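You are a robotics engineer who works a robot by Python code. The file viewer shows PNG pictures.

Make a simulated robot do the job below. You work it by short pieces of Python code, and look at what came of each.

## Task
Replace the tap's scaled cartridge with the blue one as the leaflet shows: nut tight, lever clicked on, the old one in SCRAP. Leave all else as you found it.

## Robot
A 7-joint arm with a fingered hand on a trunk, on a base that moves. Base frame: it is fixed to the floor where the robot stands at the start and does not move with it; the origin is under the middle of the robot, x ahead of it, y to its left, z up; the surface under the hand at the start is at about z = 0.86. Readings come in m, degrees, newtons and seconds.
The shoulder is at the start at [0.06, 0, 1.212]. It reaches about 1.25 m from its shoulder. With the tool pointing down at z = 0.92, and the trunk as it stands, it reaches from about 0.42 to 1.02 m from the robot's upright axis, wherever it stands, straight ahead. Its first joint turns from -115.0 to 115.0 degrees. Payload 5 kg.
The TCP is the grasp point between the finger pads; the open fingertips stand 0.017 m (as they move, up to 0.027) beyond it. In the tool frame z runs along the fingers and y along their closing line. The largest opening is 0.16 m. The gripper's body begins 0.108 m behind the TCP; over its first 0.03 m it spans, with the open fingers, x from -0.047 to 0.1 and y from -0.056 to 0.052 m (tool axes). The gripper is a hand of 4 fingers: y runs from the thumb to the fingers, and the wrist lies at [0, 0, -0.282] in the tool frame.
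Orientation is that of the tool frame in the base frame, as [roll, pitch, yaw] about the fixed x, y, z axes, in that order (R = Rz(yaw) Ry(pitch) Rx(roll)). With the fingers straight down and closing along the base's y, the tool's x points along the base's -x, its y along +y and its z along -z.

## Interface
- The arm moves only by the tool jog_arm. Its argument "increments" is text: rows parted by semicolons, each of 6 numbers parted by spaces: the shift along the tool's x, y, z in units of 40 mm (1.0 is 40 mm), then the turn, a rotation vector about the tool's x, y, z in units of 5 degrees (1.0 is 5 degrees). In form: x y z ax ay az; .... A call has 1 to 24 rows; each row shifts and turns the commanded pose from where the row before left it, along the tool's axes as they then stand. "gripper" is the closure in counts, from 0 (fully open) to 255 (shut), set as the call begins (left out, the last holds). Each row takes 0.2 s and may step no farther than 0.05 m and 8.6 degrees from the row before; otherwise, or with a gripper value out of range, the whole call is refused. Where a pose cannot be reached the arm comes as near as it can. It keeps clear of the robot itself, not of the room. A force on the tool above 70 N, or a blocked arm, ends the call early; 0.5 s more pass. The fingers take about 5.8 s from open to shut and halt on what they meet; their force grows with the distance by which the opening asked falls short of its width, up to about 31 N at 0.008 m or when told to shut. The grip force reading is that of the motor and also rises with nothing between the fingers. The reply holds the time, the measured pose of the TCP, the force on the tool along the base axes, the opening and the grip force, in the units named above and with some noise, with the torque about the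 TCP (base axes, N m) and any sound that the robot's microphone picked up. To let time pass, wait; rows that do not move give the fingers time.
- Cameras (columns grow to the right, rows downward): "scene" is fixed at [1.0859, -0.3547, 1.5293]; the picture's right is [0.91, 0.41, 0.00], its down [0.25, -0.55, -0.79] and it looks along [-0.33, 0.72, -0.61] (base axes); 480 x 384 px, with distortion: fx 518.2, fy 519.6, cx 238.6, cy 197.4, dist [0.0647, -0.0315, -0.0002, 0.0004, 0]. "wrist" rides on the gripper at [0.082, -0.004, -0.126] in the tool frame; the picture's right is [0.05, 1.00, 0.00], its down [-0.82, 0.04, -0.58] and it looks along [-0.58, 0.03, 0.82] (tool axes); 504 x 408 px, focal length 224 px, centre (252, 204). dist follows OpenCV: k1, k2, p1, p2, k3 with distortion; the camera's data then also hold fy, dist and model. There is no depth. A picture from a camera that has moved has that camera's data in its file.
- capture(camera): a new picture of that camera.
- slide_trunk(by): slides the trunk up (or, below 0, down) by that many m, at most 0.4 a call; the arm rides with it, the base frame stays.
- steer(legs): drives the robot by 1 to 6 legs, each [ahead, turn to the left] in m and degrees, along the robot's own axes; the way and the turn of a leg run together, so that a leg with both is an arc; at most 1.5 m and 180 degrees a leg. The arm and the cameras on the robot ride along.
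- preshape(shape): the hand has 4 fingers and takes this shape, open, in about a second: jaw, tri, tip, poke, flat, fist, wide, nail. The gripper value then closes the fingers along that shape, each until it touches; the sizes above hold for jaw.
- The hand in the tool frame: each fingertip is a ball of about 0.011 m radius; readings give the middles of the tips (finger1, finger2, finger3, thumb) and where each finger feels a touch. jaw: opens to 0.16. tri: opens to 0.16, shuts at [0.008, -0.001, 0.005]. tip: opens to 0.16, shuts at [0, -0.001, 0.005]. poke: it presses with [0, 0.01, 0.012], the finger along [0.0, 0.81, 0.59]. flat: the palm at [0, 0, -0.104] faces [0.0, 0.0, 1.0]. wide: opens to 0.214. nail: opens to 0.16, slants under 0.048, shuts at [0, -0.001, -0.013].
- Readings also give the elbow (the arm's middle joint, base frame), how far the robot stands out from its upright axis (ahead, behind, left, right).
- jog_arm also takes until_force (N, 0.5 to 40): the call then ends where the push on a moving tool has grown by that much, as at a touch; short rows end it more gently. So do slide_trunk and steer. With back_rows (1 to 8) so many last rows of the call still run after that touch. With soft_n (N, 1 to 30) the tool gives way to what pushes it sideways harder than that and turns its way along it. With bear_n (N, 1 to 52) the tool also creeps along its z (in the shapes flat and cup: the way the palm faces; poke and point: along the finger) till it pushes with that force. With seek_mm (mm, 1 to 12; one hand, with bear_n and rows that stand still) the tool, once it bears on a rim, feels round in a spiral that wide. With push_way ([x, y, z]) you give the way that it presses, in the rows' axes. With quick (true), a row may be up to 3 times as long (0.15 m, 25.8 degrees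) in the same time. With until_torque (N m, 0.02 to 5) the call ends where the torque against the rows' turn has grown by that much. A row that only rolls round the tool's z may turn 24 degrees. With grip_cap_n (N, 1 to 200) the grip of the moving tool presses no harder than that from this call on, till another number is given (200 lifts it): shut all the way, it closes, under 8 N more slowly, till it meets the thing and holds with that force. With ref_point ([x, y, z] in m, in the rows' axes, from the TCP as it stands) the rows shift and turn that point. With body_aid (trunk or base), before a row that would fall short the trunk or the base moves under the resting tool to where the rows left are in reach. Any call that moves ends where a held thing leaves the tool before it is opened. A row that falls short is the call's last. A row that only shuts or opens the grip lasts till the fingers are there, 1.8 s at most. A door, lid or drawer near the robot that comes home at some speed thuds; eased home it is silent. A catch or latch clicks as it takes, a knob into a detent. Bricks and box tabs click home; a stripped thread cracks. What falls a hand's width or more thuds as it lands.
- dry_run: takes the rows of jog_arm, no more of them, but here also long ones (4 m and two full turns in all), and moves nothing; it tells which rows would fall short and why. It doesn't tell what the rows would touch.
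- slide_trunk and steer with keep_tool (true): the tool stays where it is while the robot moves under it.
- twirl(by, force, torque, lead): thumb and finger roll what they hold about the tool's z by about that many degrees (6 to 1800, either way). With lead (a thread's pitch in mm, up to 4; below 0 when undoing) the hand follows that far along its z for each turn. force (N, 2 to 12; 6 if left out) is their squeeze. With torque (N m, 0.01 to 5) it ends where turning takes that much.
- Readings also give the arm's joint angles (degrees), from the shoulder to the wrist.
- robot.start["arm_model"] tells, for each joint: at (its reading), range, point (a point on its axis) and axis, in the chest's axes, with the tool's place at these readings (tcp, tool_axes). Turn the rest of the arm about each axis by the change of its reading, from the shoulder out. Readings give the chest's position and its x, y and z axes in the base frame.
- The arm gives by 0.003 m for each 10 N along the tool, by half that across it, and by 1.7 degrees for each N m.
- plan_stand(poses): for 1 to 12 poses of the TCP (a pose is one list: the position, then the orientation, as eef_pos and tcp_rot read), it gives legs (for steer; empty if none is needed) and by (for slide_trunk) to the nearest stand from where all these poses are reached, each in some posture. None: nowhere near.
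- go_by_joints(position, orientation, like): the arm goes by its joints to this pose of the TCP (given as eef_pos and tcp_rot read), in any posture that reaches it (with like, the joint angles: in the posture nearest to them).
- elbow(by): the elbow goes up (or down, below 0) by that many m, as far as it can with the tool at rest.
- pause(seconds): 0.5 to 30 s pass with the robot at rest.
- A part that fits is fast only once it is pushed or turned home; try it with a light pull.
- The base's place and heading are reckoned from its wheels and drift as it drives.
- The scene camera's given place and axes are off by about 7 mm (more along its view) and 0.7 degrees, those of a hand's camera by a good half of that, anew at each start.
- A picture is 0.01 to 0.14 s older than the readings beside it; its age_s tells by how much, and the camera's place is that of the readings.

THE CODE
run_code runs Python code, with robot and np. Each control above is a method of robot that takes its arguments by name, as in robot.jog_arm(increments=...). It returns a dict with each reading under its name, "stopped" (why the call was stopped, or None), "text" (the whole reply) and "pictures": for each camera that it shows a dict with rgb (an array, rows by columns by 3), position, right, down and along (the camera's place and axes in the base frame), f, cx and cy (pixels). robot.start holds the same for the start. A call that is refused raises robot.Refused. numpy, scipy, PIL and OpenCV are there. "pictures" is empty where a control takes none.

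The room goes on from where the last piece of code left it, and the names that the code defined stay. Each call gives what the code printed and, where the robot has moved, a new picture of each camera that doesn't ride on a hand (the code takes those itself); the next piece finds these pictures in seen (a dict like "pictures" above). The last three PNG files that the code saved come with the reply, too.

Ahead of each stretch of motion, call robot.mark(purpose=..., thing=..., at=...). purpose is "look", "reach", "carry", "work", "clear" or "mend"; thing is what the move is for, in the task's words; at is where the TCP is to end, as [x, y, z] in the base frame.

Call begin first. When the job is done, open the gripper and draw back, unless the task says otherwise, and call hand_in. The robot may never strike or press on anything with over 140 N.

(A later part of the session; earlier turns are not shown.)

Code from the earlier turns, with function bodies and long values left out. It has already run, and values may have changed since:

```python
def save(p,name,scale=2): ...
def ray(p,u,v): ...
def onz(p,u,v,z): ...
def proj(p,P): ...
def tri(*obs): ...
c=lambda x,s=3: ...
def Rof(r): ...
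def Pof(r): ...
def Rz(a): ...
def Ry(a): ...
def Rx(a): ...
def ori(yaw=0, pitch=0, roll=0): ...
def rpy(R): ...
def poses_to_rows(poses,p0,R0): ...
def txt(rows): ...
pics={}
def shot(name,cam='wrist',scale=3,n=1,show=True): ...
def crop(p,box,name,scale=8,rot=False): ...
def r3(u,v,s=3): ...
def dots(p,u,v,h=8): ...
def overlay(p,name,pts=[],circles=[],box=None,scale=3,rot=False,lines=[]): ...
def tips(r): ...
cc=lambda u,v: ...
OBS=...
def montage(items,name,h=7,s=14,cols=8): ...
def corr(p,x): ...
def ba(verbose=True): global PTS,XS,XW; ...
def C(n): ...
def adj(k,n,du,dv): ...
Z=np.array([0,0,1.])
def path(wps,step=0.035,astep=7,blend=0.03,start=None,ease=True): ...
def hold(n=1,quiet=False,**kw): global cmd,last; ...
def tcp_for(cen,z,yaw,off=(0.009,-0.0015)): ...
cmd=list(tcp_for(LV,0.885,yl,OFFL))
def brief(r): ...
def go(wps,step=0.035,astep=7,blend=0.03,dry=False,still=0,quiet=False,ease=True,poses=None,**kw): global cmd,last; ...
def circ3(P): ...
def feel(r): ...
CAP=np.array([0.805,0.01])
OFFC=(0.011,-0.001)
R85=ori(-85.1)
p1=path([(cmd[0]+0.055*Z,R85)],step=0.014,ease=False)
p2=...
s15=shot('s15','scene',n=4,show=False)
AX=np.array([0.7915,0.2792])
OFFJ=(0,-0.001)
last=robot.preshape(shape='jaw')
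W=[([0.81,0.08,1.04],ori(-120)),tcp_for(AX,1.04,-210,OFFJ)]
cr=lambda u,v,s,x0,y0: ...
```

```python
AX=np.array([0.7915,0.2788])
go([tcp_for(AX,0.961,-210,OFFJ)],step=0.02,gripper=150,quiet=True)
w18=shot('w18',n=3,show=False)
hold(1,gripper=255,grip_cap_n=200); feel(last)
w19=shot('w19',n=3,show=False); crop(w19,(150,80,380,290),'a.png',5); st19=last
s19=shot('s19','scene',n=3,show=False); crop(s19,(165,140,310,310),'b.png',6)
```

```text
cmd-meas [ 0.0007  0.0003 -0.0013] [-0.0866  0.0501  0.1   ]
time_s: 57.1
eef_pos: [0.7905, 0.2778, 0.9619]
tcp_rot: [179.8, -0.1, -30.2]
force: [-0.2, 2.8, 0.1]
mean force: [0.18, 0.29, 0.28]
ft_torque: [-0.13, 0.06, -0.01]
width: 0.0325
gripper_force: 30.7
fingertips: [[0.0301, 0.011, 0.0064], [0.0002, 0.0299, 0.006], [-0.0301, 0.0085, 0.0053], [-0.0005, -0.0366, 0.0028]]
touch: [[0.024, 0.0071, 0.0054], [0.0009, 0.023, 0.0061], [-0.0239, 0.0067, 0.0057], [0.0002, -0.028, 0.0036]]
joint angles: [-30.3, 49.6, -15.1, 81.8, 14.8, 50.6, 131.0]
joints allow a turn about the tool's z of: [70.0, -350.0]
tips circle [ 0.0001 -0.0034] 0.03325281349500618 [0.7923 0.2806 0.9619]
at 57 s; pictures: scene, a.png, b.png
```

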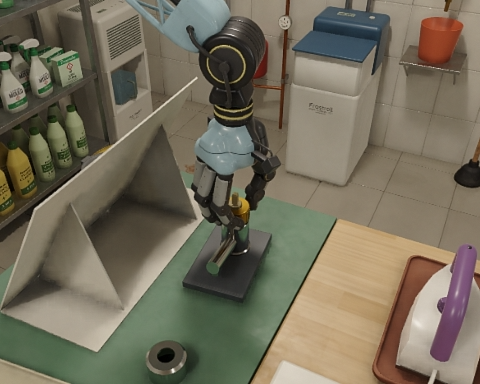

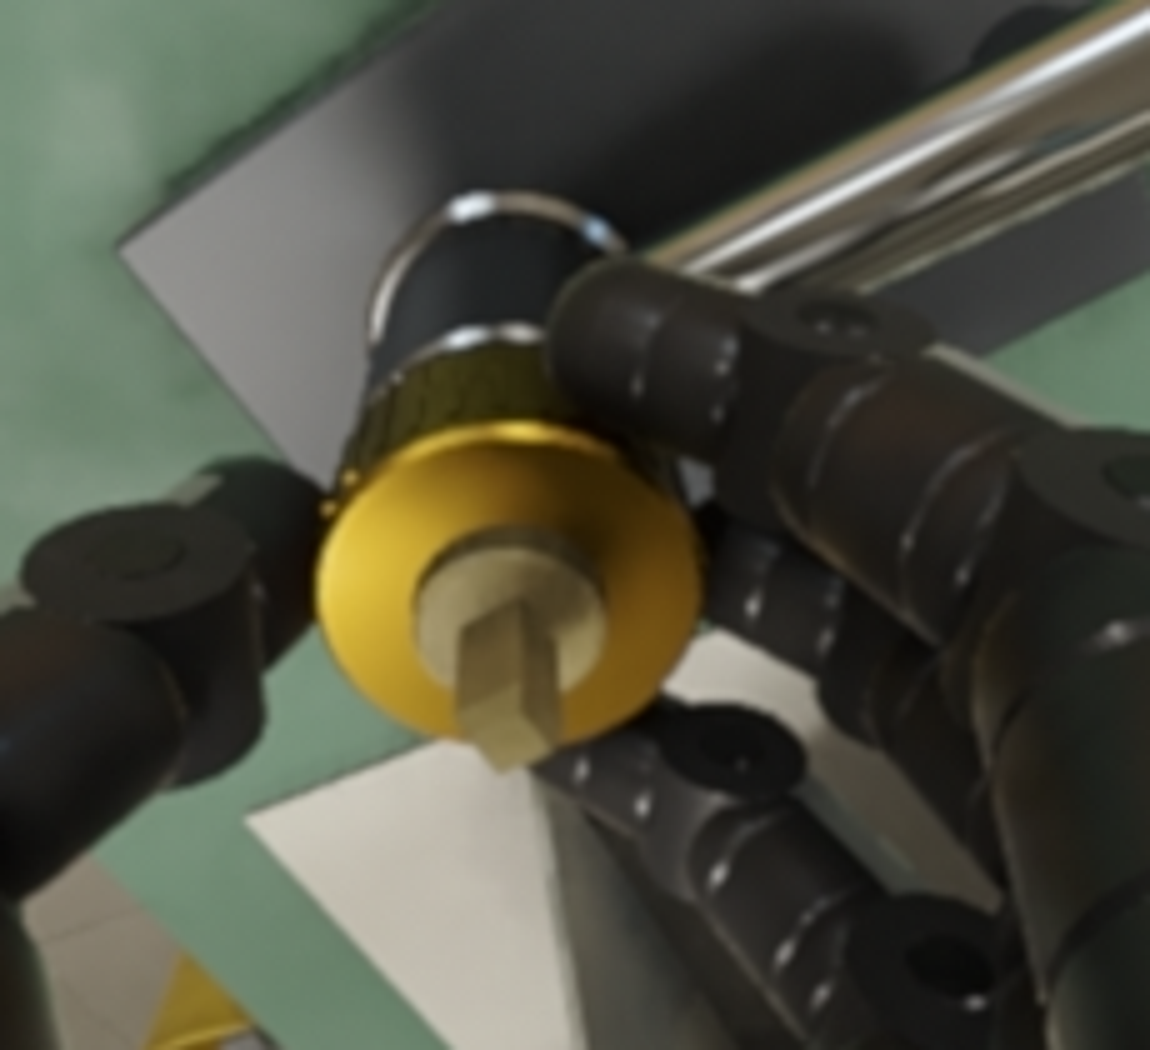

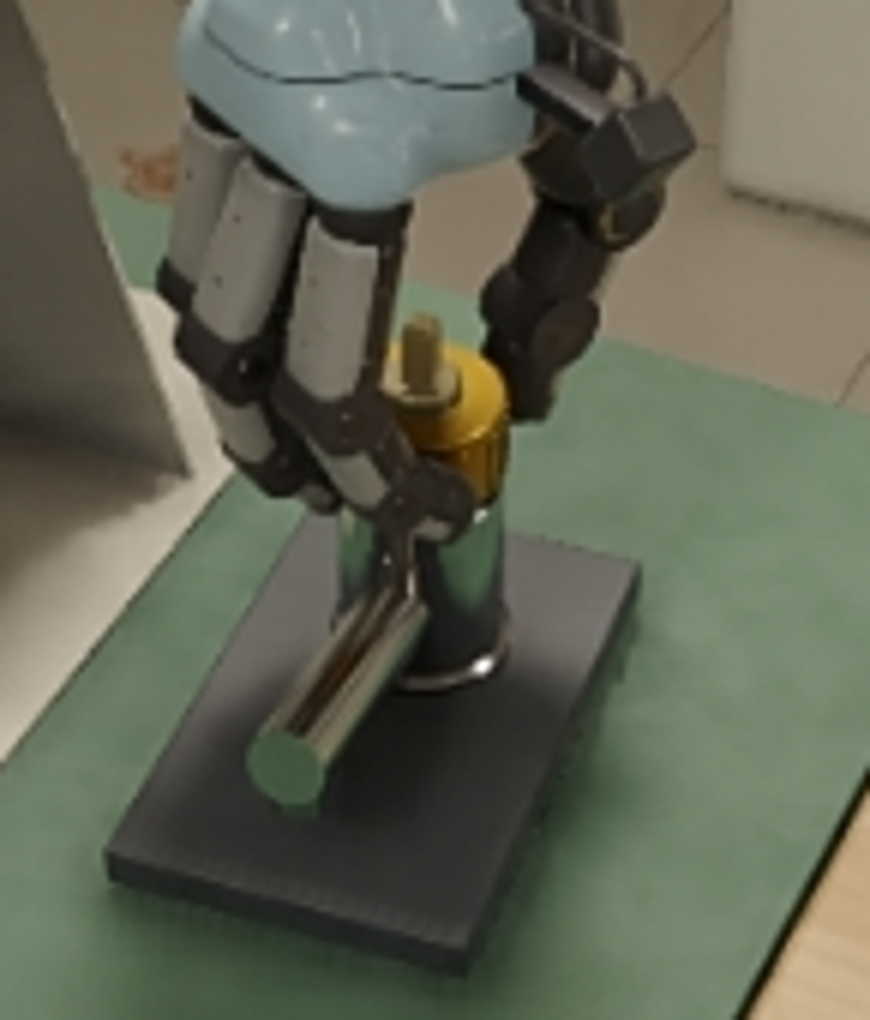

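```python
AX=np.array([0.7918,0.2795]); OFFJ=(0,-0.0022)
def arc(y0,y1,z0,z1,astep=8,off=None,ease=True):
    off=off or OFFJ; T=abs(y1-y0)/astep; n=int(np.ceil(T))
    while True:
        w=np.array([min(1,(i+1)/2,(n-i)/2.5) for i in range(n)]) if ease else np.ones(n)
        if w.sum()>=T-1e-6: break
        n+=1
    return [tcp_for(AX,z0+(z1-z0)*t,y0+(y1-y0)*t,off) for t in np.cumsum(w)/w.sum()]
robot.mark(purpose='work',thing='nut',at=list(cmd[0]))
go(None,poses=arc(-210,-198,0.961,0.961,2))
w20=shot('w20',n=3,show=False); crop(w20,(150,80,380,290),'a.png',5)
s20=shot('s20','scene',n=3,show=False); crop(s20,(165,140,310,310),'b.png',6)
```

```text
time_s: 59.0
eef_pos: [0.7914, 0.2774, 0.9614]
tcp_rot: [179.7, 0.0, -18.3]
force: [0.8, 3.8, -0.5]
ft_torque: [-0.05, 0.03, -0.06]
width: 0.0321
gripper_force: 31.2
fingertips: [[0.0301, 0.011, 0.0064], [0.0002, 0.0299, 0.006], [-0.0293, 0.0091, 0.0059], [-0.0005, -0.0366, 0.0028]]
touch: [[0.0244, 0.0062, 0.006], [0.0009, 0.0238, 0.0052], [-0.0226, 0.0068, 0.0064], [-0.0004, -0.0285, 0.0041]]
joint angles: [-28.8, 49.4, -12.6, 81.6, 12.0, 50.5, 121.0]
joints allow a turn about the tool's z of: [80.0, -340.0]
cmd-meas [-0.0003  0.     -0.0004] [ 0.2851 -0.0935  0.3   ]
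at 59 s; pictures: scene, a.png, b.png
```

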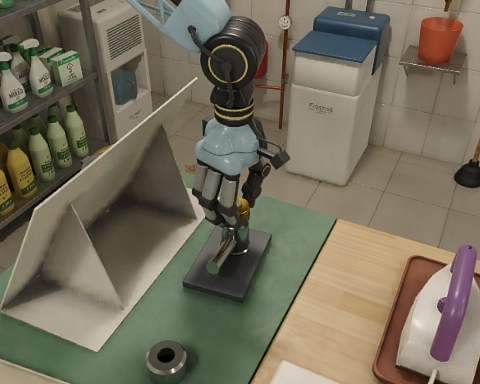

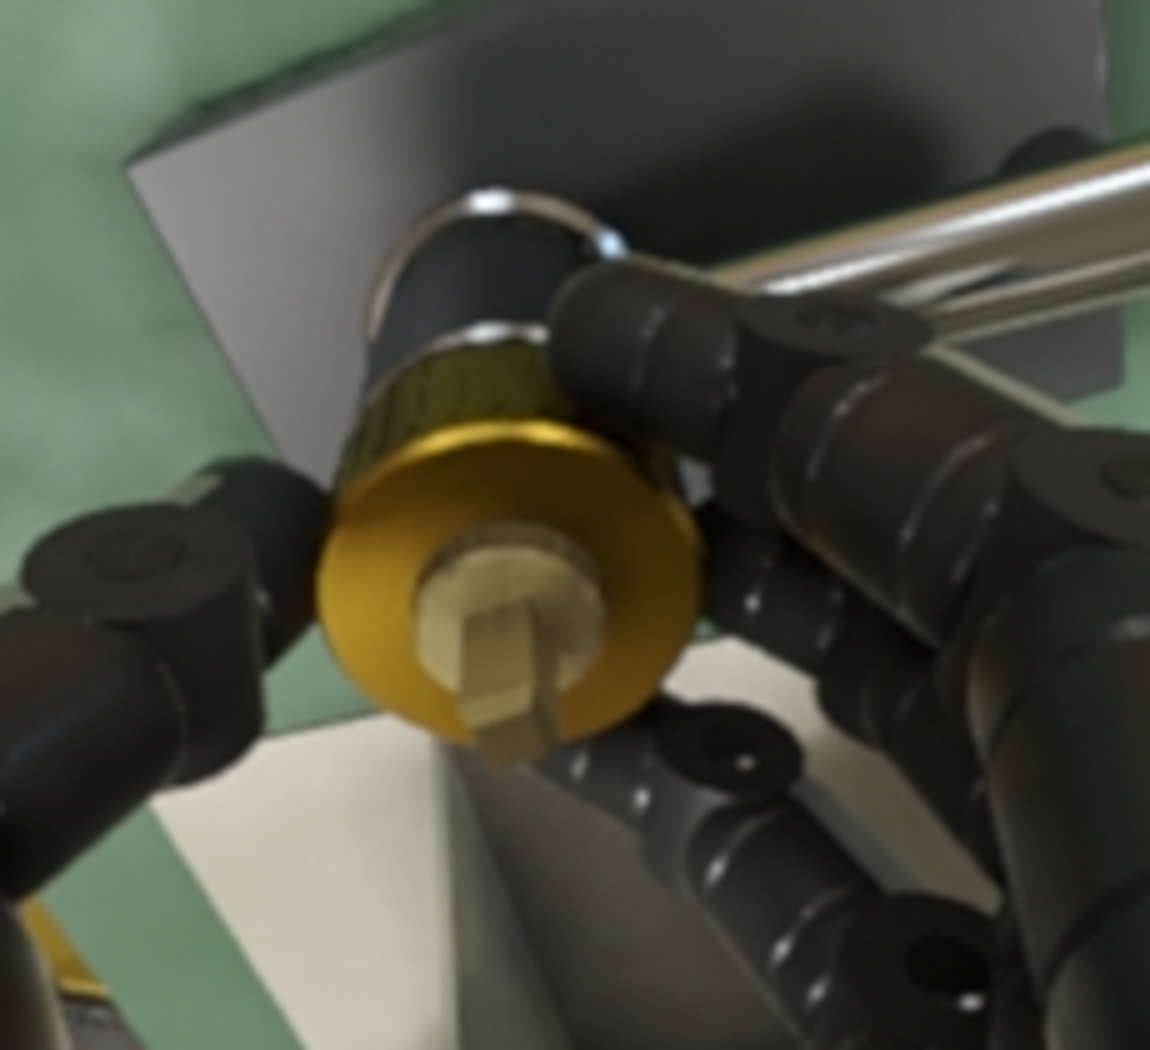

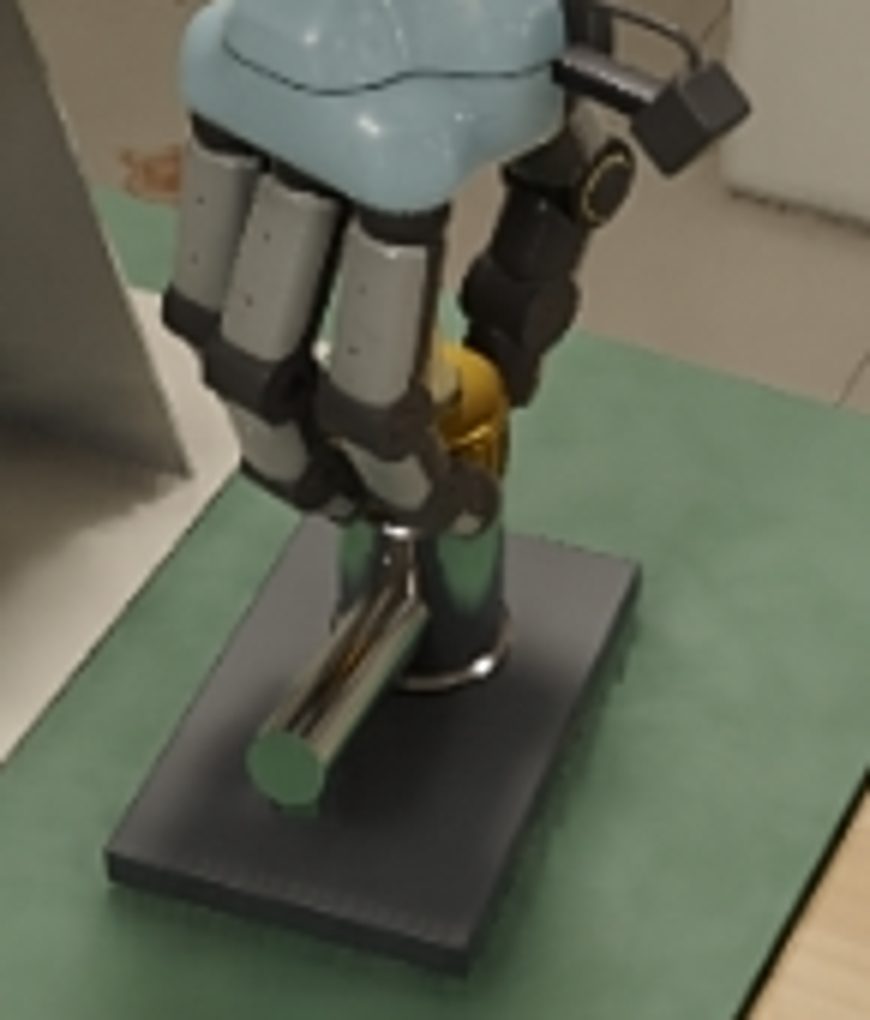

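```python
OFFJ=(0,-0.0017)
go(None,poses=arc(-198,-30,0.961,0.9628,8))
w21=shot('w21',n=3,show=False); crop(w21,(150,80,380,290),'a.png',5)
s21=shot('s21','scene',n=3,show=False); crop(s21,(140,100,310,310),'b.png',5)
go(None,poses=arc(-30,110,0.9628,0.964,8),dry=True)
```

```text
time_s: 63.9
eef_pos: [0.7936, 0.2804, 0.9626]
tcp_rot: [179.6, -0.2, 150.0]
force: [0.9, 3.3, -4.3]
ft_torque: [0.18, -0.09, -0.05]
width: 0.0314
gripper_force: 31.0
fingertips: [[0.0302, 0.0109, 0.0068], [-0.0004, 0.0313, 0.0056], [-0.0293, 0.0091, 0.0059], [0.0001, -0.0359, 0.0031]]
touch: [[0.0236, 0.0074, 0.0057], [0.0015, 0.0224, 0.0057], [-0.0234, 0.0071, 0.0067], [-0.0011, -0.0272, 0.0042]]
joint angles: [-4.5, 51.8, 26.7, 81.3, -25.8, 52.9, -22.1]
joints allow a turn about the tool's z of: [240.0, -170.0]
cmd-meas [-0.001   0.0006  0.0002] [-0.4464  0.0268  0.0007]
19 every row is in reach
fingertips at the last pose, as now bent (base frame): [[0.791, 0.247, 0.958], [0.762, 0.268, 0.959], [0.772, 0.304, 0.959], [0.824, 0.291, 0.962]]
at 64 s; pictures: scene, a.png, b.png
```

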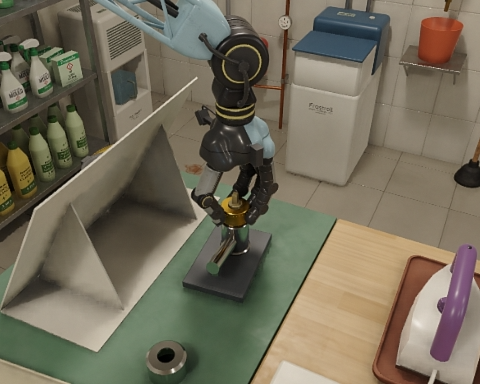

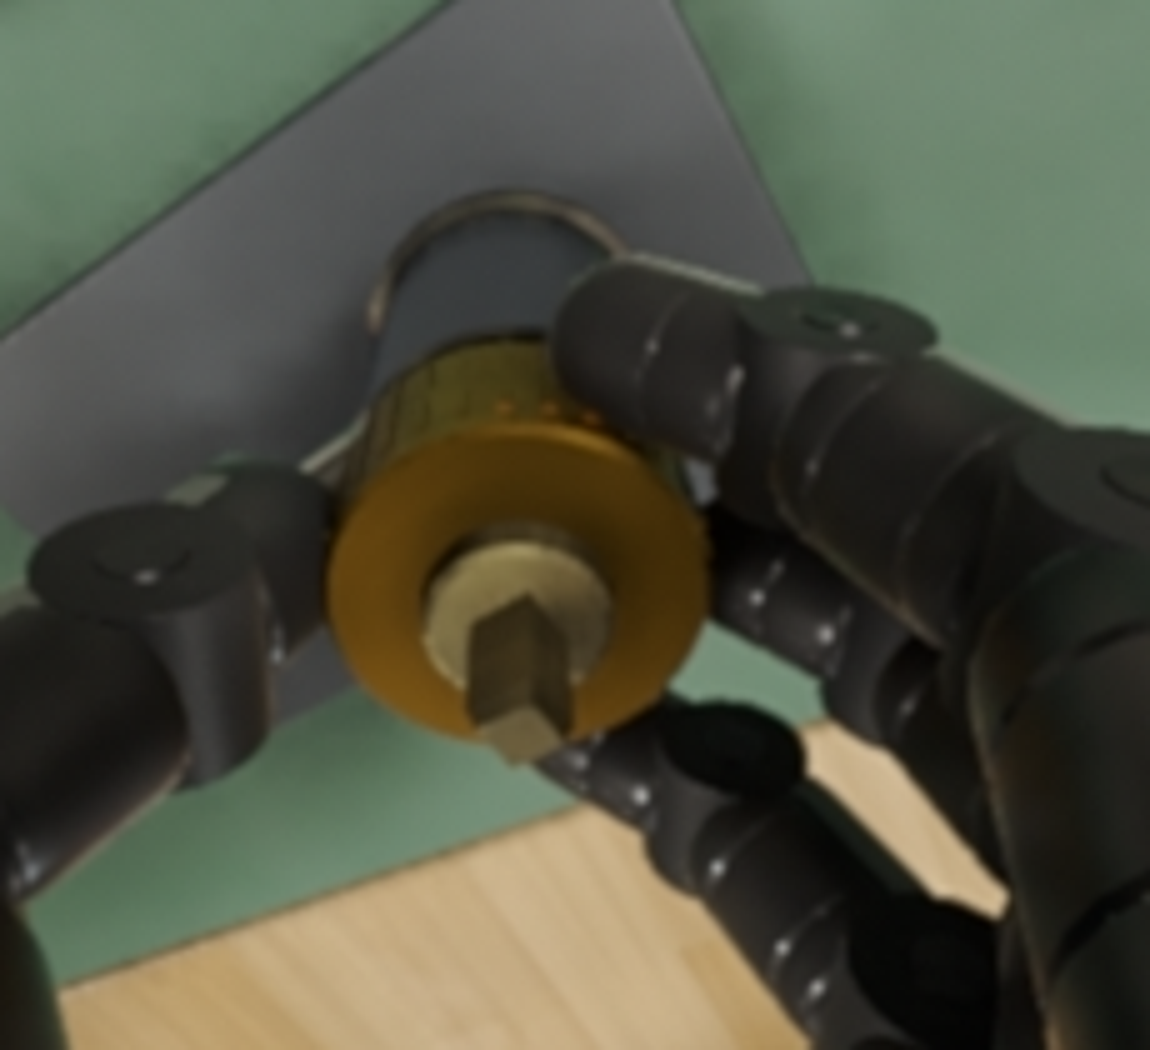

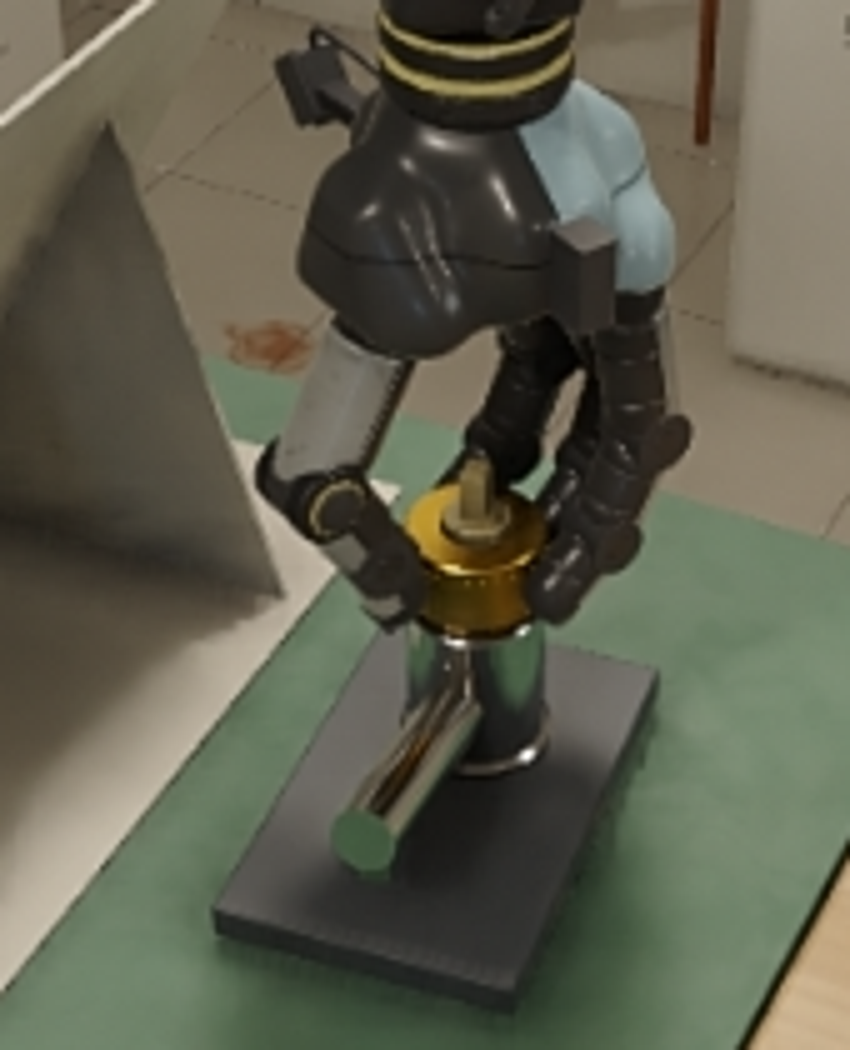

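```python
AX=np.array([0.7920,0.2800])
go(None,poses=arc(-30,110,0.9628,0.9636,8))
w22=shot('w22',n=3,show=False); crop(w22,(150,80,380,290),'a.png',5)
s22=shot('s22','scene',n=3,show=False); crop(s22,(140,100,310,310),'b.png',5)
```

```text
time_s: 67.9
eef_pos: [0.7893, 0.2796, 0.963]
tcp_rot: [179.8, 0.2, -70.0]
force: [0.8, 5.2, -0.4]
ft_torque: [0.04, 0.17, -0.05]
width: 0.0313
gripper_force: 30.3
fingertips: [[0.0295, 0.0106, 0.0059], [-0.0004, 0.0313, 0.0056], [-0.0293, 0.0091, 0.0059], [0.0004, -0.0367, 0.0042]]
touch: [[0.0243, 0.0066, 0.0061], [0.0008, 0.0223, 0.0065], [-0.0229, 0.0064, 0.006], [-0.0015, -0.0269, 0.0041]]
joint angles: [9.8, 61.8, 54.1, 81.7, -52.6, 63.7, -146.4]
joints allow a turn about the tool's z of: [360.0, -30.0]
cmd-meas [ 0.0011 -0.0002  0.0006] [-0.1195 -0.2563 -0.0003]
at 68 s; pictures: scene, a.png, b.png
```

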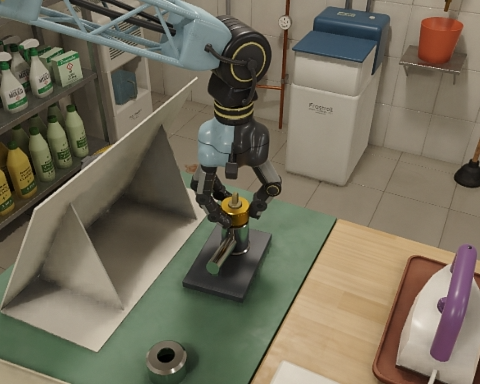

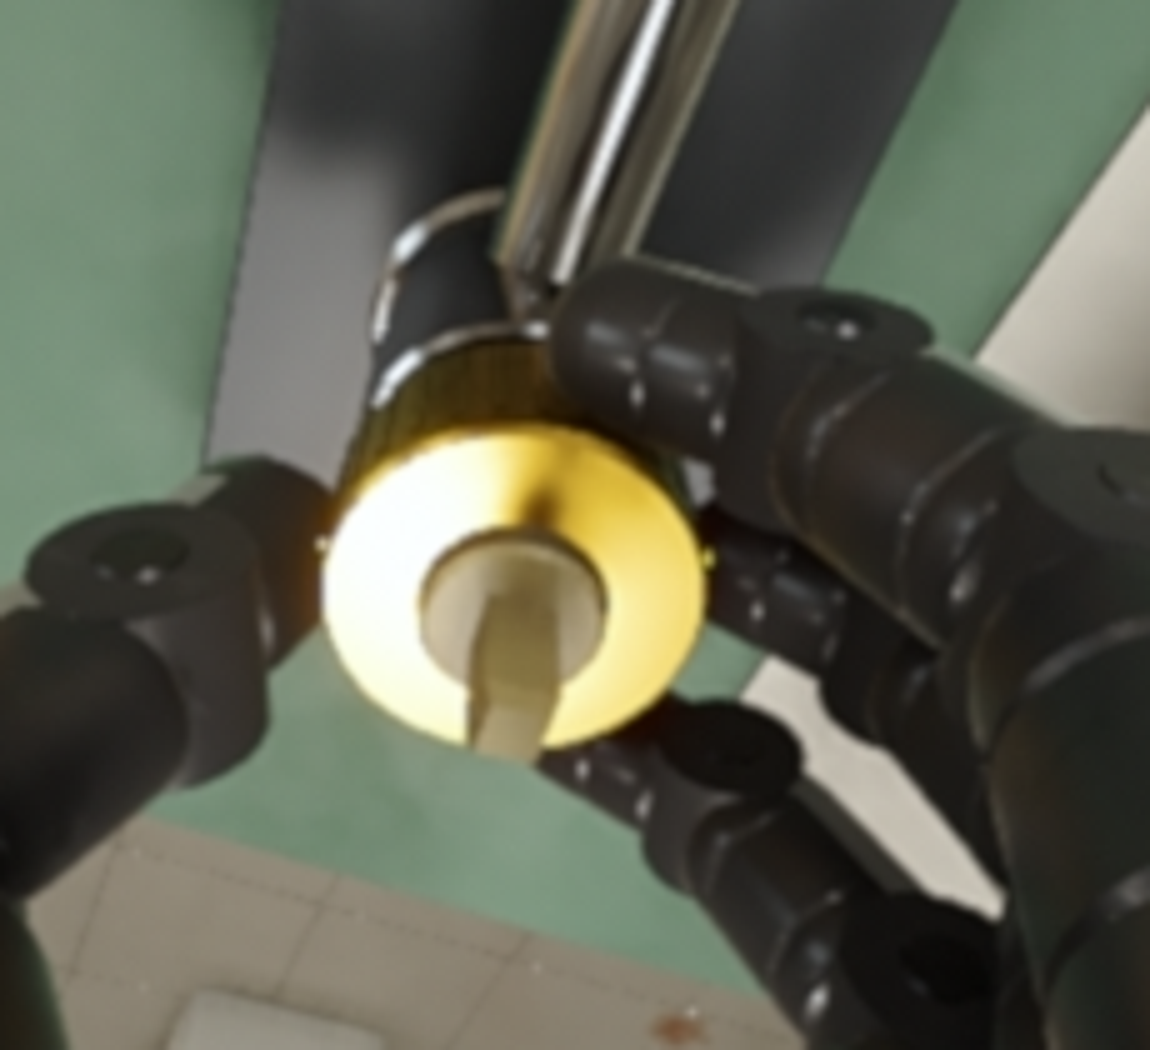

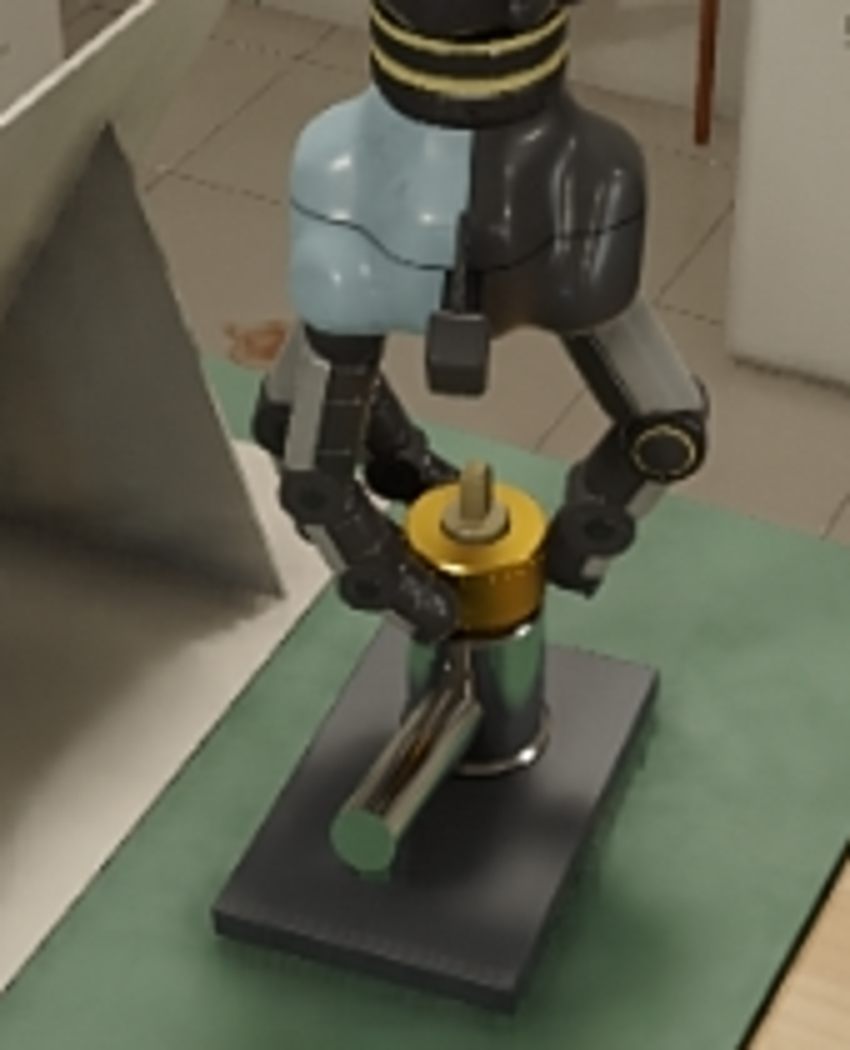

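```python
go([(cmd[0]+0.002*Z,cmd[1])],step=0.002,still=2)
```

```text
time_s: 69.0
eef_pos: [0.7895, 0.2797, 0.9633]
tcp_rot: [179.4, 0.2, -69.9]
force: [-1.7, 2.9, -7.0]
mean force: [-2.07, 3.46, -7.29]
ft_torque: [0.0, 0.13, -0.06]
width: 0.0312
gripper_force: 31.0
fingertips: [[0.0295, 0.0106, 0.0059], [-0.0004, 0.0313, 0.0056], [-0.0293, 0.0091, 0.0059], [0.0004, -0.0367, 0.0042]]
touch: [[0.0244, 0.0069, 0.0063], [0.0016, 0.0229, 0.0059], [-0.0228, 0.0071, 0.0062], [-0.0008, -0.027, 0.0039]]
joint angles: [9.7, 61.9, 54.2, 81.4, -52.3, 64.2, -146.9]
joints allow a turn about the tool's z of: [360.0, -30.0]
cmd-meas [ 0.0009 -0.0003  0.0023] [ 0.0178 -0.6322 -0.101 ]
at 69 s; pictures: scene
```

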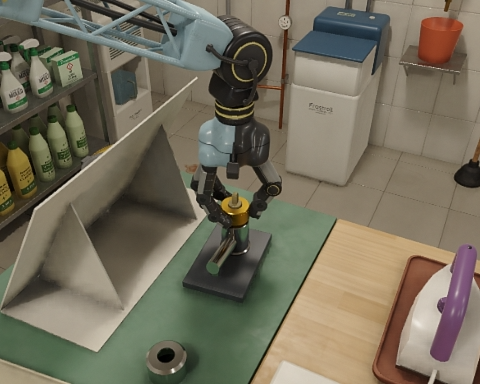

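```python
def opento(g):
    for i in range(3):
        hold(1,gripper=g,quiet=True)
        if last['width']>0.16*(1-g/255)-0.007: break
def shut(**kw):
    for i in range(3):
        hold(1,gripper=255,quiet=True,**kw)
        if last['gripper_force']>0.7*min(31,kw.get('grip_cap_n',31)): break
    brief(last)
def rewind(y0,y1,z):
    p=np.r_[AX,z]; s=np.sign(y1-y0); n=int(np.ceil((abs(y1-y0)-48)/23))
    ys=[y0+8*s]+list(np.linspace(y0+24*s,y1-24*s,n+1))+[y1-8*s]
    go(None,poses=[(p,ori(y)) for y in ys]+[tcp_for(AX,z,y1-2*s,OFFJ),tcp_for(AX,z,y1,OFFJ)],quiet=True)
opento(153); print(last['width'],last.get('touch'))
rewind(110,-215,0.9630)
shut(); feel(last)
w23=shot('w23',n=3,show=False); crop(w23,(150,80,380,290),'a.png',5)
```

```text
0.0707 None
cmd-meas [ 0.0001 -0.0002 -0.0014] [0.0575 0.0818 0.2   ]
time_s: 78.8
eef_pos: [0.7917, 0.2786, 0.9636]
tcp_rot: [180.0, -0.1, -35.0]
force: [0.7, -0.1, 0.0]
mean force: [-0.06, -0.22, 0.15]
ft_torque: [-0.04, 0.06, 0.03]
width: 0.0317
gripper_force: 30.5
fingertips: [[0.0303, 0.0082, 0.0064], [-0.0001, 0.0302, 0.0061], [-0.0308, 0.0098, 0.0061], [-0.0009, -0.0357, 0.0032]]
touch: [[0.023, 0.0059, 0.0059], [0.0005, 0.0217, 0.006], [-0.0224, 0.007, 0.0059], [-0.0009, -0.0269, 0.0026]]
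joint angles: [-31.4, 49.7, -16.9, 81.9, 16.5, 50.8, 134.7]
joints allow a turn about the tool's z of: [60.0, -360.0]
tips circle [-0.0008 -0.0027] 0.032953637955406394 [0.7926 0.2813 0.9636]
at 79 s; pictures: scene, a.png
```

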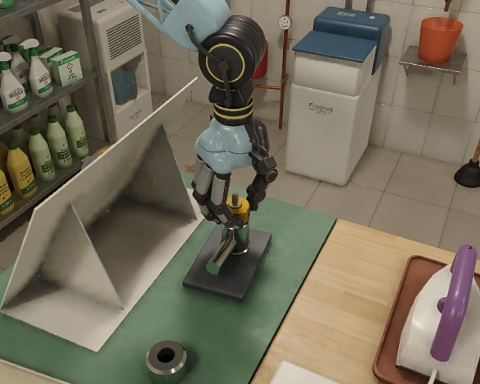

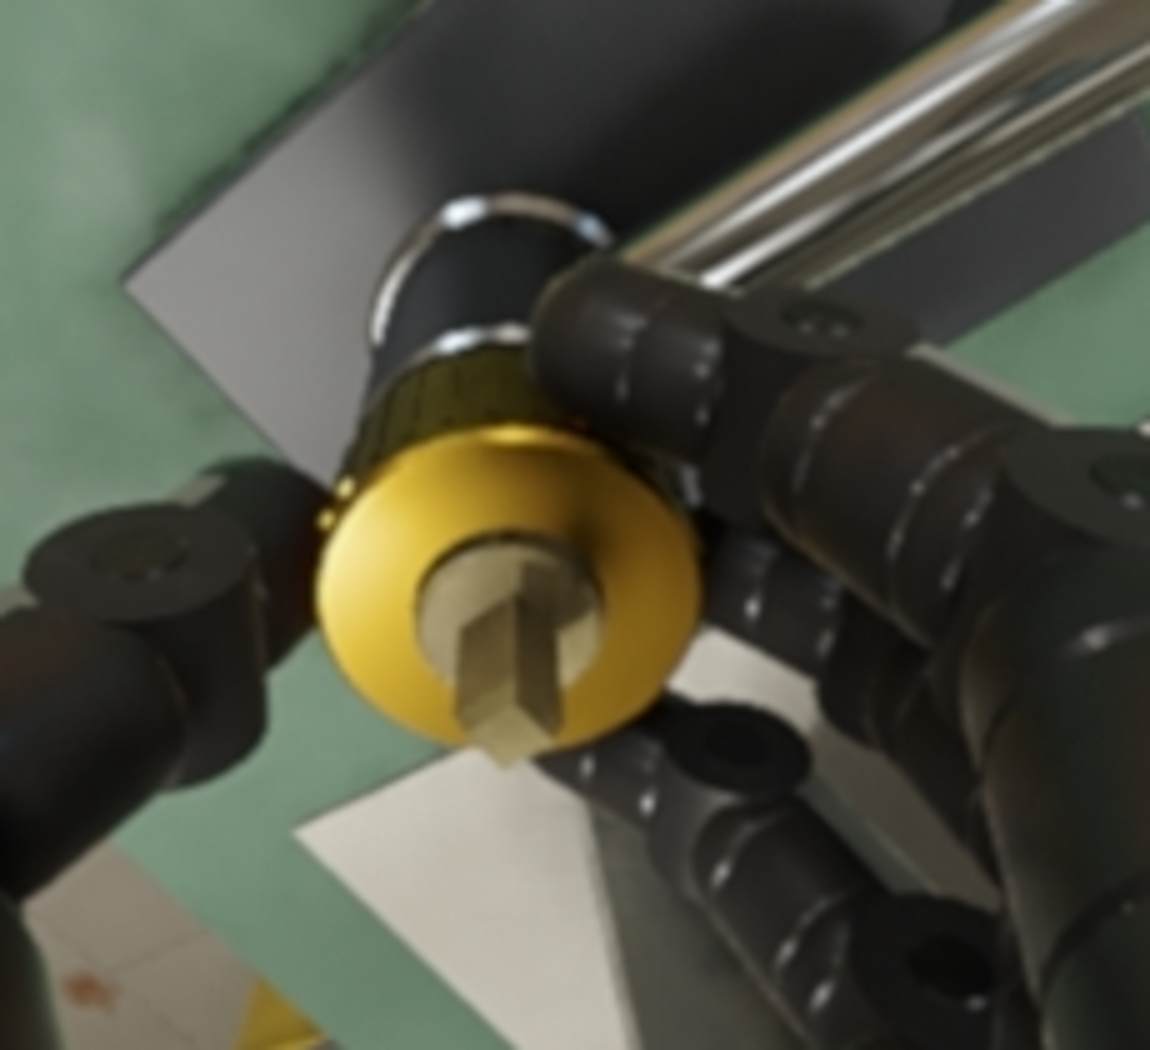

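```python
AX=np.array([0.7919,0.2803])
go(None,poses=arc(-215,-40,0.9645,0.9662,8.2))
w24=shot('w24',n=3,show=False); crop(w24,(150,80,380,290),'a.png',4)
```

```text
time_s: 83.8
eef_pos: [0.7938, 0.2826, 0.9631]
tcp_rot: [179.4, 0.3, 140.1]
force: [1.5, 5.6, -4.9]
ft_torque: [0.17, -0.09, -0.01]
width: 0.0306
gripper_force: 31.4
fingertips: [[0.0297, 0.0088, 0.0062], [-0.0001, 0.0302, 0.0061], [-0.0308, 0.0098, 0.0061], [-0.0009, -0.0357, 0.0032]]
touch: [[0.0231, 0.0061, 0.0057], [-0.0002, 0.0231, 0.0056], [-0.0218, 0.0073, 0.0058], [0.0002, -0.0268, 0.0043]]
joint angles: [-6.0, 50.9, 24.2, 81.7, -23.7, 51.9, -13.4]
joints allow a turn about the tool's z of: [230.0, -180.0]
cmd-meas [-0.0008 -0.001   0.0031] [-0.2673  0.6152 -0.1016]
at 84 s; pictures: scene, a.png
```

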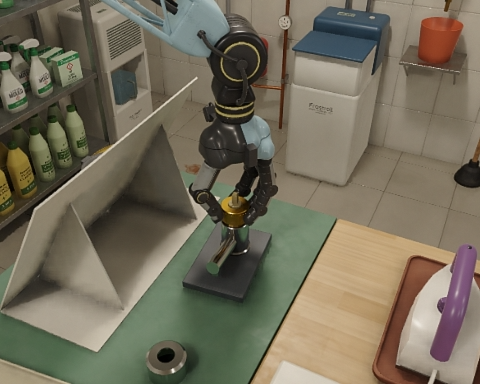

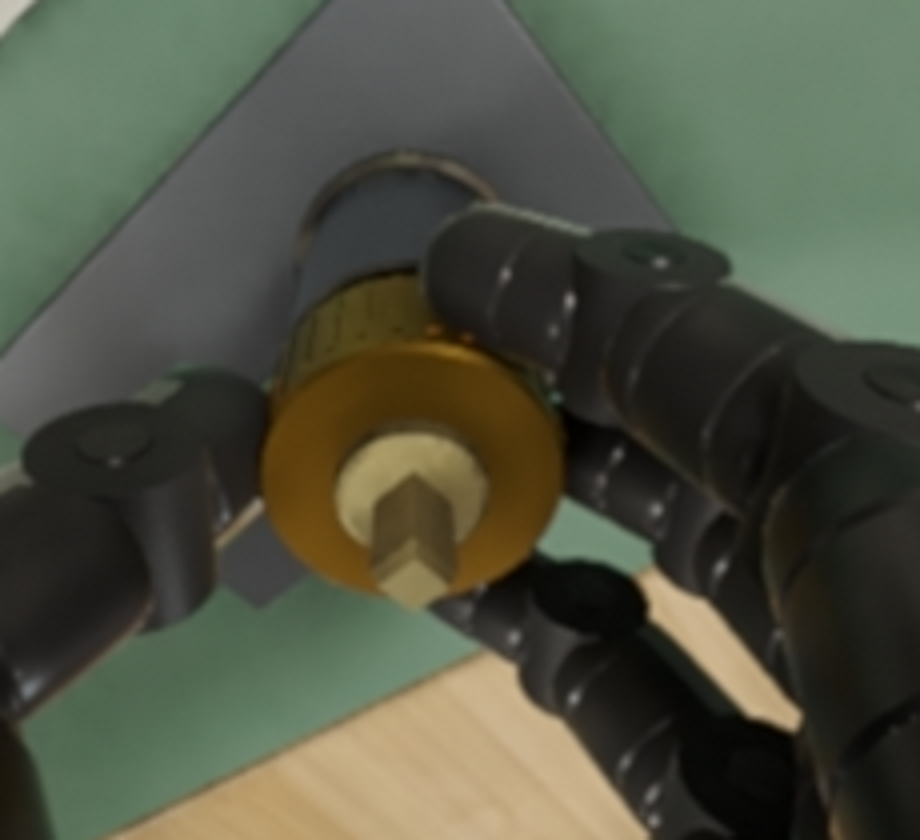

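```python
OFFJ=(0,-0.0023)
go(None,poses=arc(-40,110,0.9662,0.9672,8.2),still=2)
w25=shot('w25',n=3,show=False); crop(w25,(150,80,380,290),'a.png',4)
s25=shot('s25','scene',n=3,show=False); crop(s25,(200,180,275,265),'b.png',12)
```

```text
time_s: 88.3
eef_pos: [0.7908, 0.2796, 0.9641]
tcp_rot: [179.5, 0.1, -70.2]
force: [1.0, 0.6, -8.1]
mean force: [-0.47, -0.27, -8.17]
ft_torque: [0.0, 0.1, -0.03]
width: 0.0297
gripper_force: 31.0
fingertips: [[0.0297, 0.0076, 0.0054], [-0.0001, 0.0302, 0.0061], [-0.031, 0.0092, 0.0072], [0.0, -0.0359, 0.0043]]
touch: [[0.0228, 0.0048, 0.0065], [0.0002, 0.0222, 0.0058], [-0.0227, 0.0062, 0.0066], [0.0004, -0.0277, 0.0042]]
joint angles: [9.6, 61.4, 53.7, 81.5, -51.8, 63.9, -146.7]
joints allow a turn about the tool's z of: [360.0, -30.0]
cmd-meas [-0.0011 -0.0001  0.0031] [ 0.0762 -0.5042  0.1996]
at 88 s; pictures: scene, a.png, b.png
```

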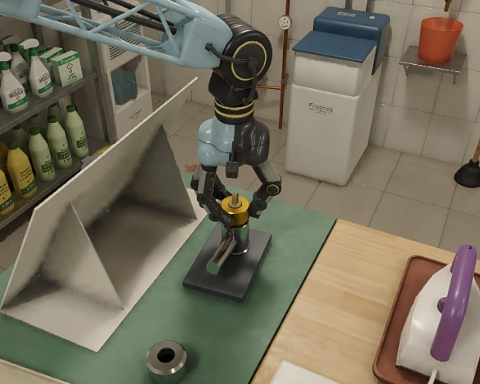

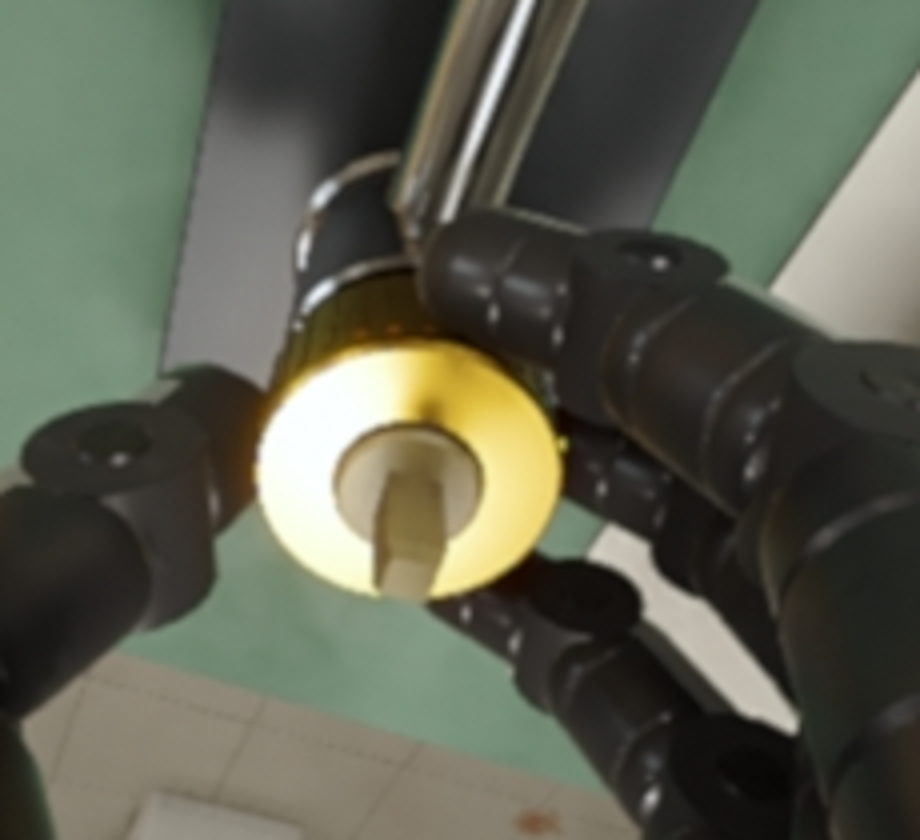

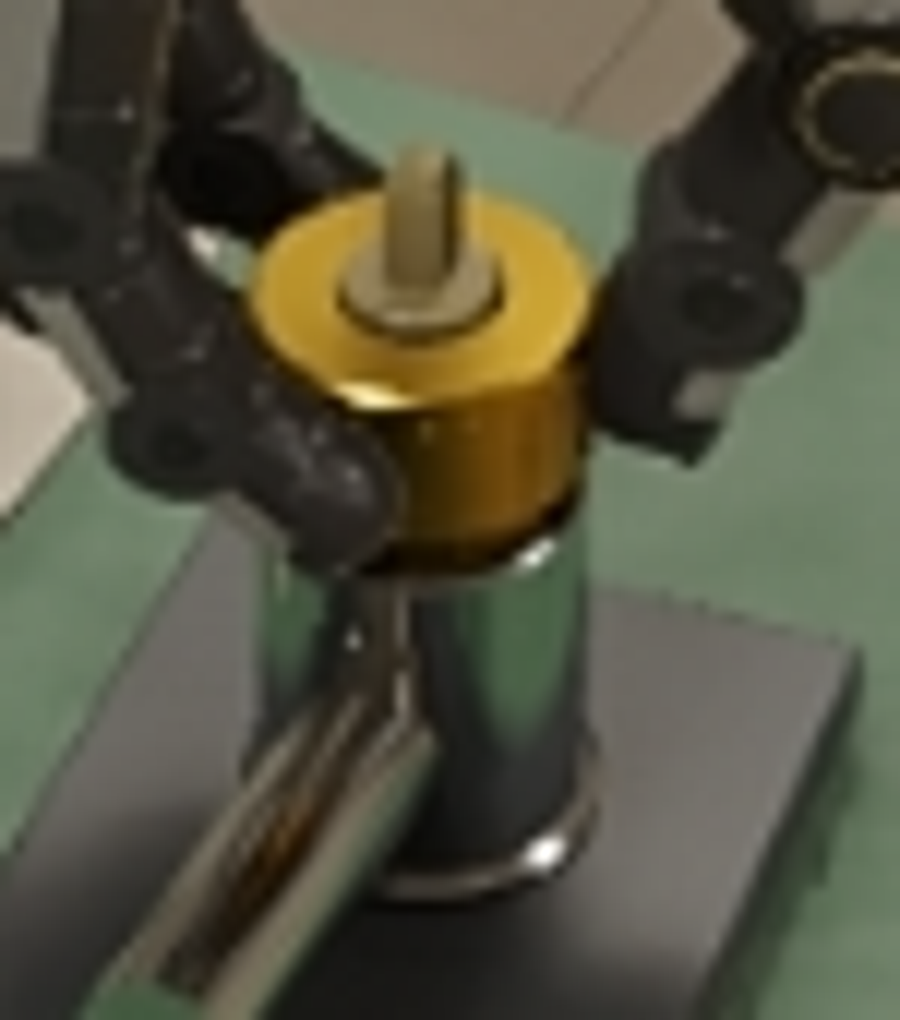

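```python
opento(155); print(last['width'],last.get('touch'))
rewind(110,-215,0.9637)
shut(); feel(last)
go(None,poses=arc(-215,-85,0.9652,0.9665,8.2),still=2)
w26=shot('w26',n=3,show=False); crop(w26,(150,80,380,290),'a.png',4)
s26=shot('s26','scene',n=3,show=False); crop(s26,(200,180,275,265),'b.png',12)
```

```text
0.07 None
cmd-meas [ 0.0012  0.0018 -0.0019] [-0.1969 -0.106   0.3002]
time_s: 97.9
eef_pos: [0.7905, 0.2768, 0.9643]
tcp_rot: [-180.0, 0.1, -35.2]
force: [2.1, 0.8, 0.6]
mean force: [0.11, 0.01, 0.24]
ft_torque: [-0.04, 0.04, -0.03]
width: 0.0338
gripper_force: 30.9
fingertips: [[0.0303, 0.0106, 0.0065], [-0.0004, 0.0299, 0.0059], [-0.03, 0.0089, 0.0054], [0.0003, -0.0384, 0.0026]]
touch: [[0.0243, 0.0062, 0.0053], [-0.0001, 0.0218, 0.0065], [-0.023, 0.0053, 0.0052], [0.0002, -0.0286, 0.0028]]
joint angles: [-31.9, 49.6, -17.8, 81.9, 17.5, 51.3, 134.0]
joints allow a turn about the tool's z of: [60.0, -360.0]
tips circle [-0.0005 -0.0043] 0.03415419377211879 [0.7926 0.2805 0.9643]
time_s: 102.0
eef_pos: [0.7942, 0.2803, 0.9657]
tcp_rot: [179.8, 0.2, 94.6]
force: [1.3, 1.2, -5.4]
mean force: [2.2, 1.21, -6.37]
ft_torque: [0.02, -0.23, -0.03]
width: 0.0325
gripper_force: 31.6
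fingertips: [[0.0306, 0.0109, 0.0056], [-0.0004, 0.0299, 0.0059], [-0.0298, 0.008, 0.0053], [-0.0002, -0.0371, 0.0037]]
touch: [[0.0242, 0.007, 0.0057], [0.0019, 0.0223, 0.0056], [-0.0236, 0.0064, 0.0049], [-0.0005, -0.0279, 0.0031]]
joint angles: [-13.1, 49.3, 12.6, 81.0, -12.6, 50.9, 24.6]
joints allow a turn about the tool's z of: [190.0, -220.0]
cmd-meas [-0.      0.0002  0.0008] [0.1826 0.216  0.3997]
at 102 s; pictures: scene, a.png, b.png
```

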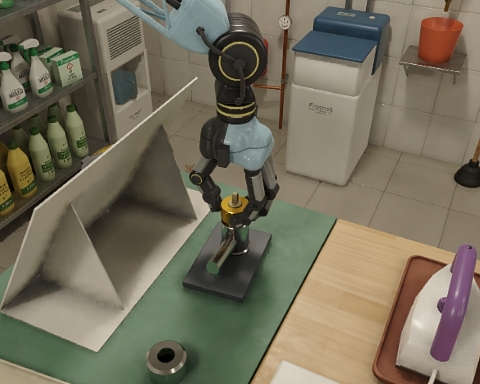

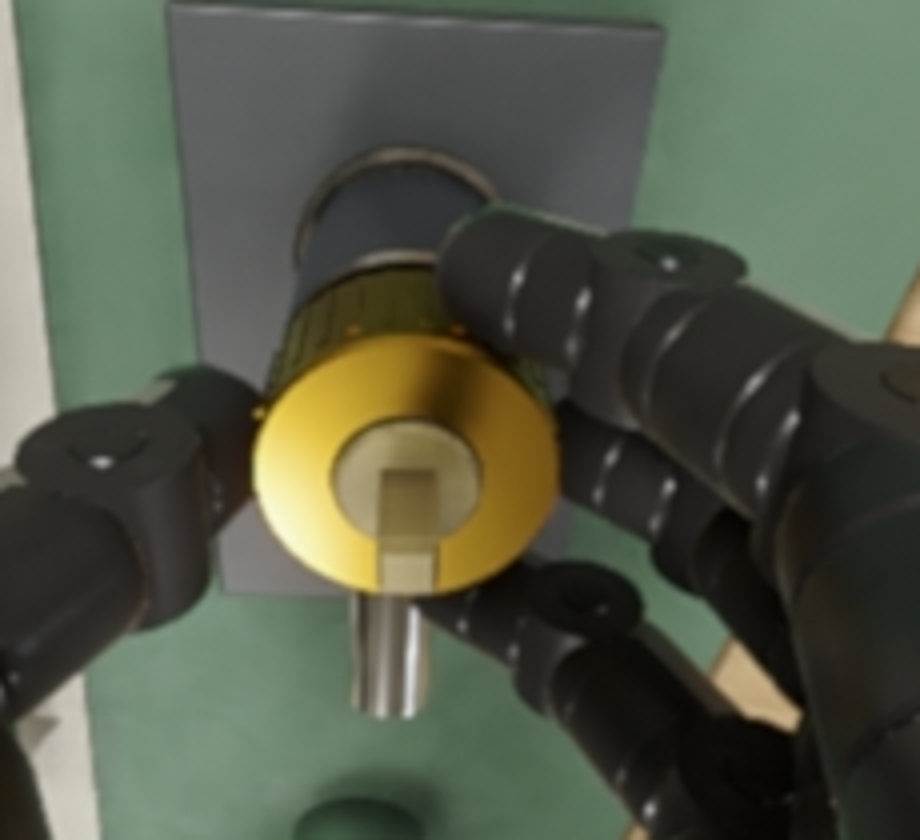

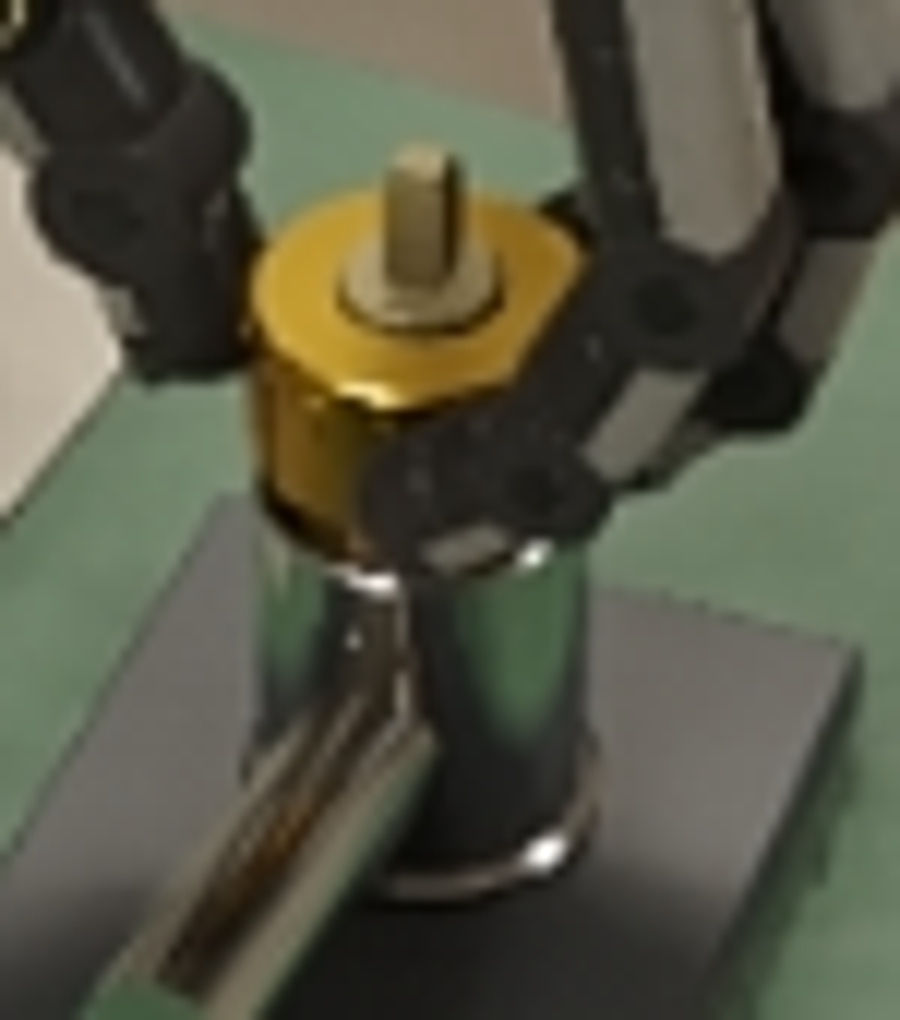

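```python
go(None,poses=arc(-85,100,0.9665,0.9673,8.4))
w27=shot('w27',n=3,show=False); crop(w27,(150,80,380,290),'a.png',4)
s27=shot('s27','scene',n=3,show=False); crop(s27,(200,180,275,265),'b.png',12)
```

```text
time_s: 107.1
eef_pos: [0.7895, 0.2796, 0.9658]
tcp_rot: [179.8, 0.3, -80.3]
force: [-0.9, 2.9, -6.0]
ft_torque: [-0.04, 0.19, -0.04]
width: 0.0321
gripper_force: 30.9
fingertips: [[0.0306, 0.0109, 0.0056], [-0.0004, 0.0299, 0.0059], [-0.0291, 0.0095, 0.0049], [-0.0002, -0.0371, 0.0037]]
touch: [[0.0243, 0.0063, 0.0059], [0.0016, 0.023, 0.0064], [-0.0233, 0.0068, 0.0052], [0.0002, -0.0277, 0.0037]]
joint angles: [9.0, 60.5, 52.1, 81.7, -50.2, 62.7, -137.3]
joints allow a turn about the tool's z of: [360.0, -40.0]
cmd-meas [0.0001 0.0003 0.0015] [-0.2614 -0.2484  0.2995]
at 107 s; pictures: scene, a.png, b.png
```

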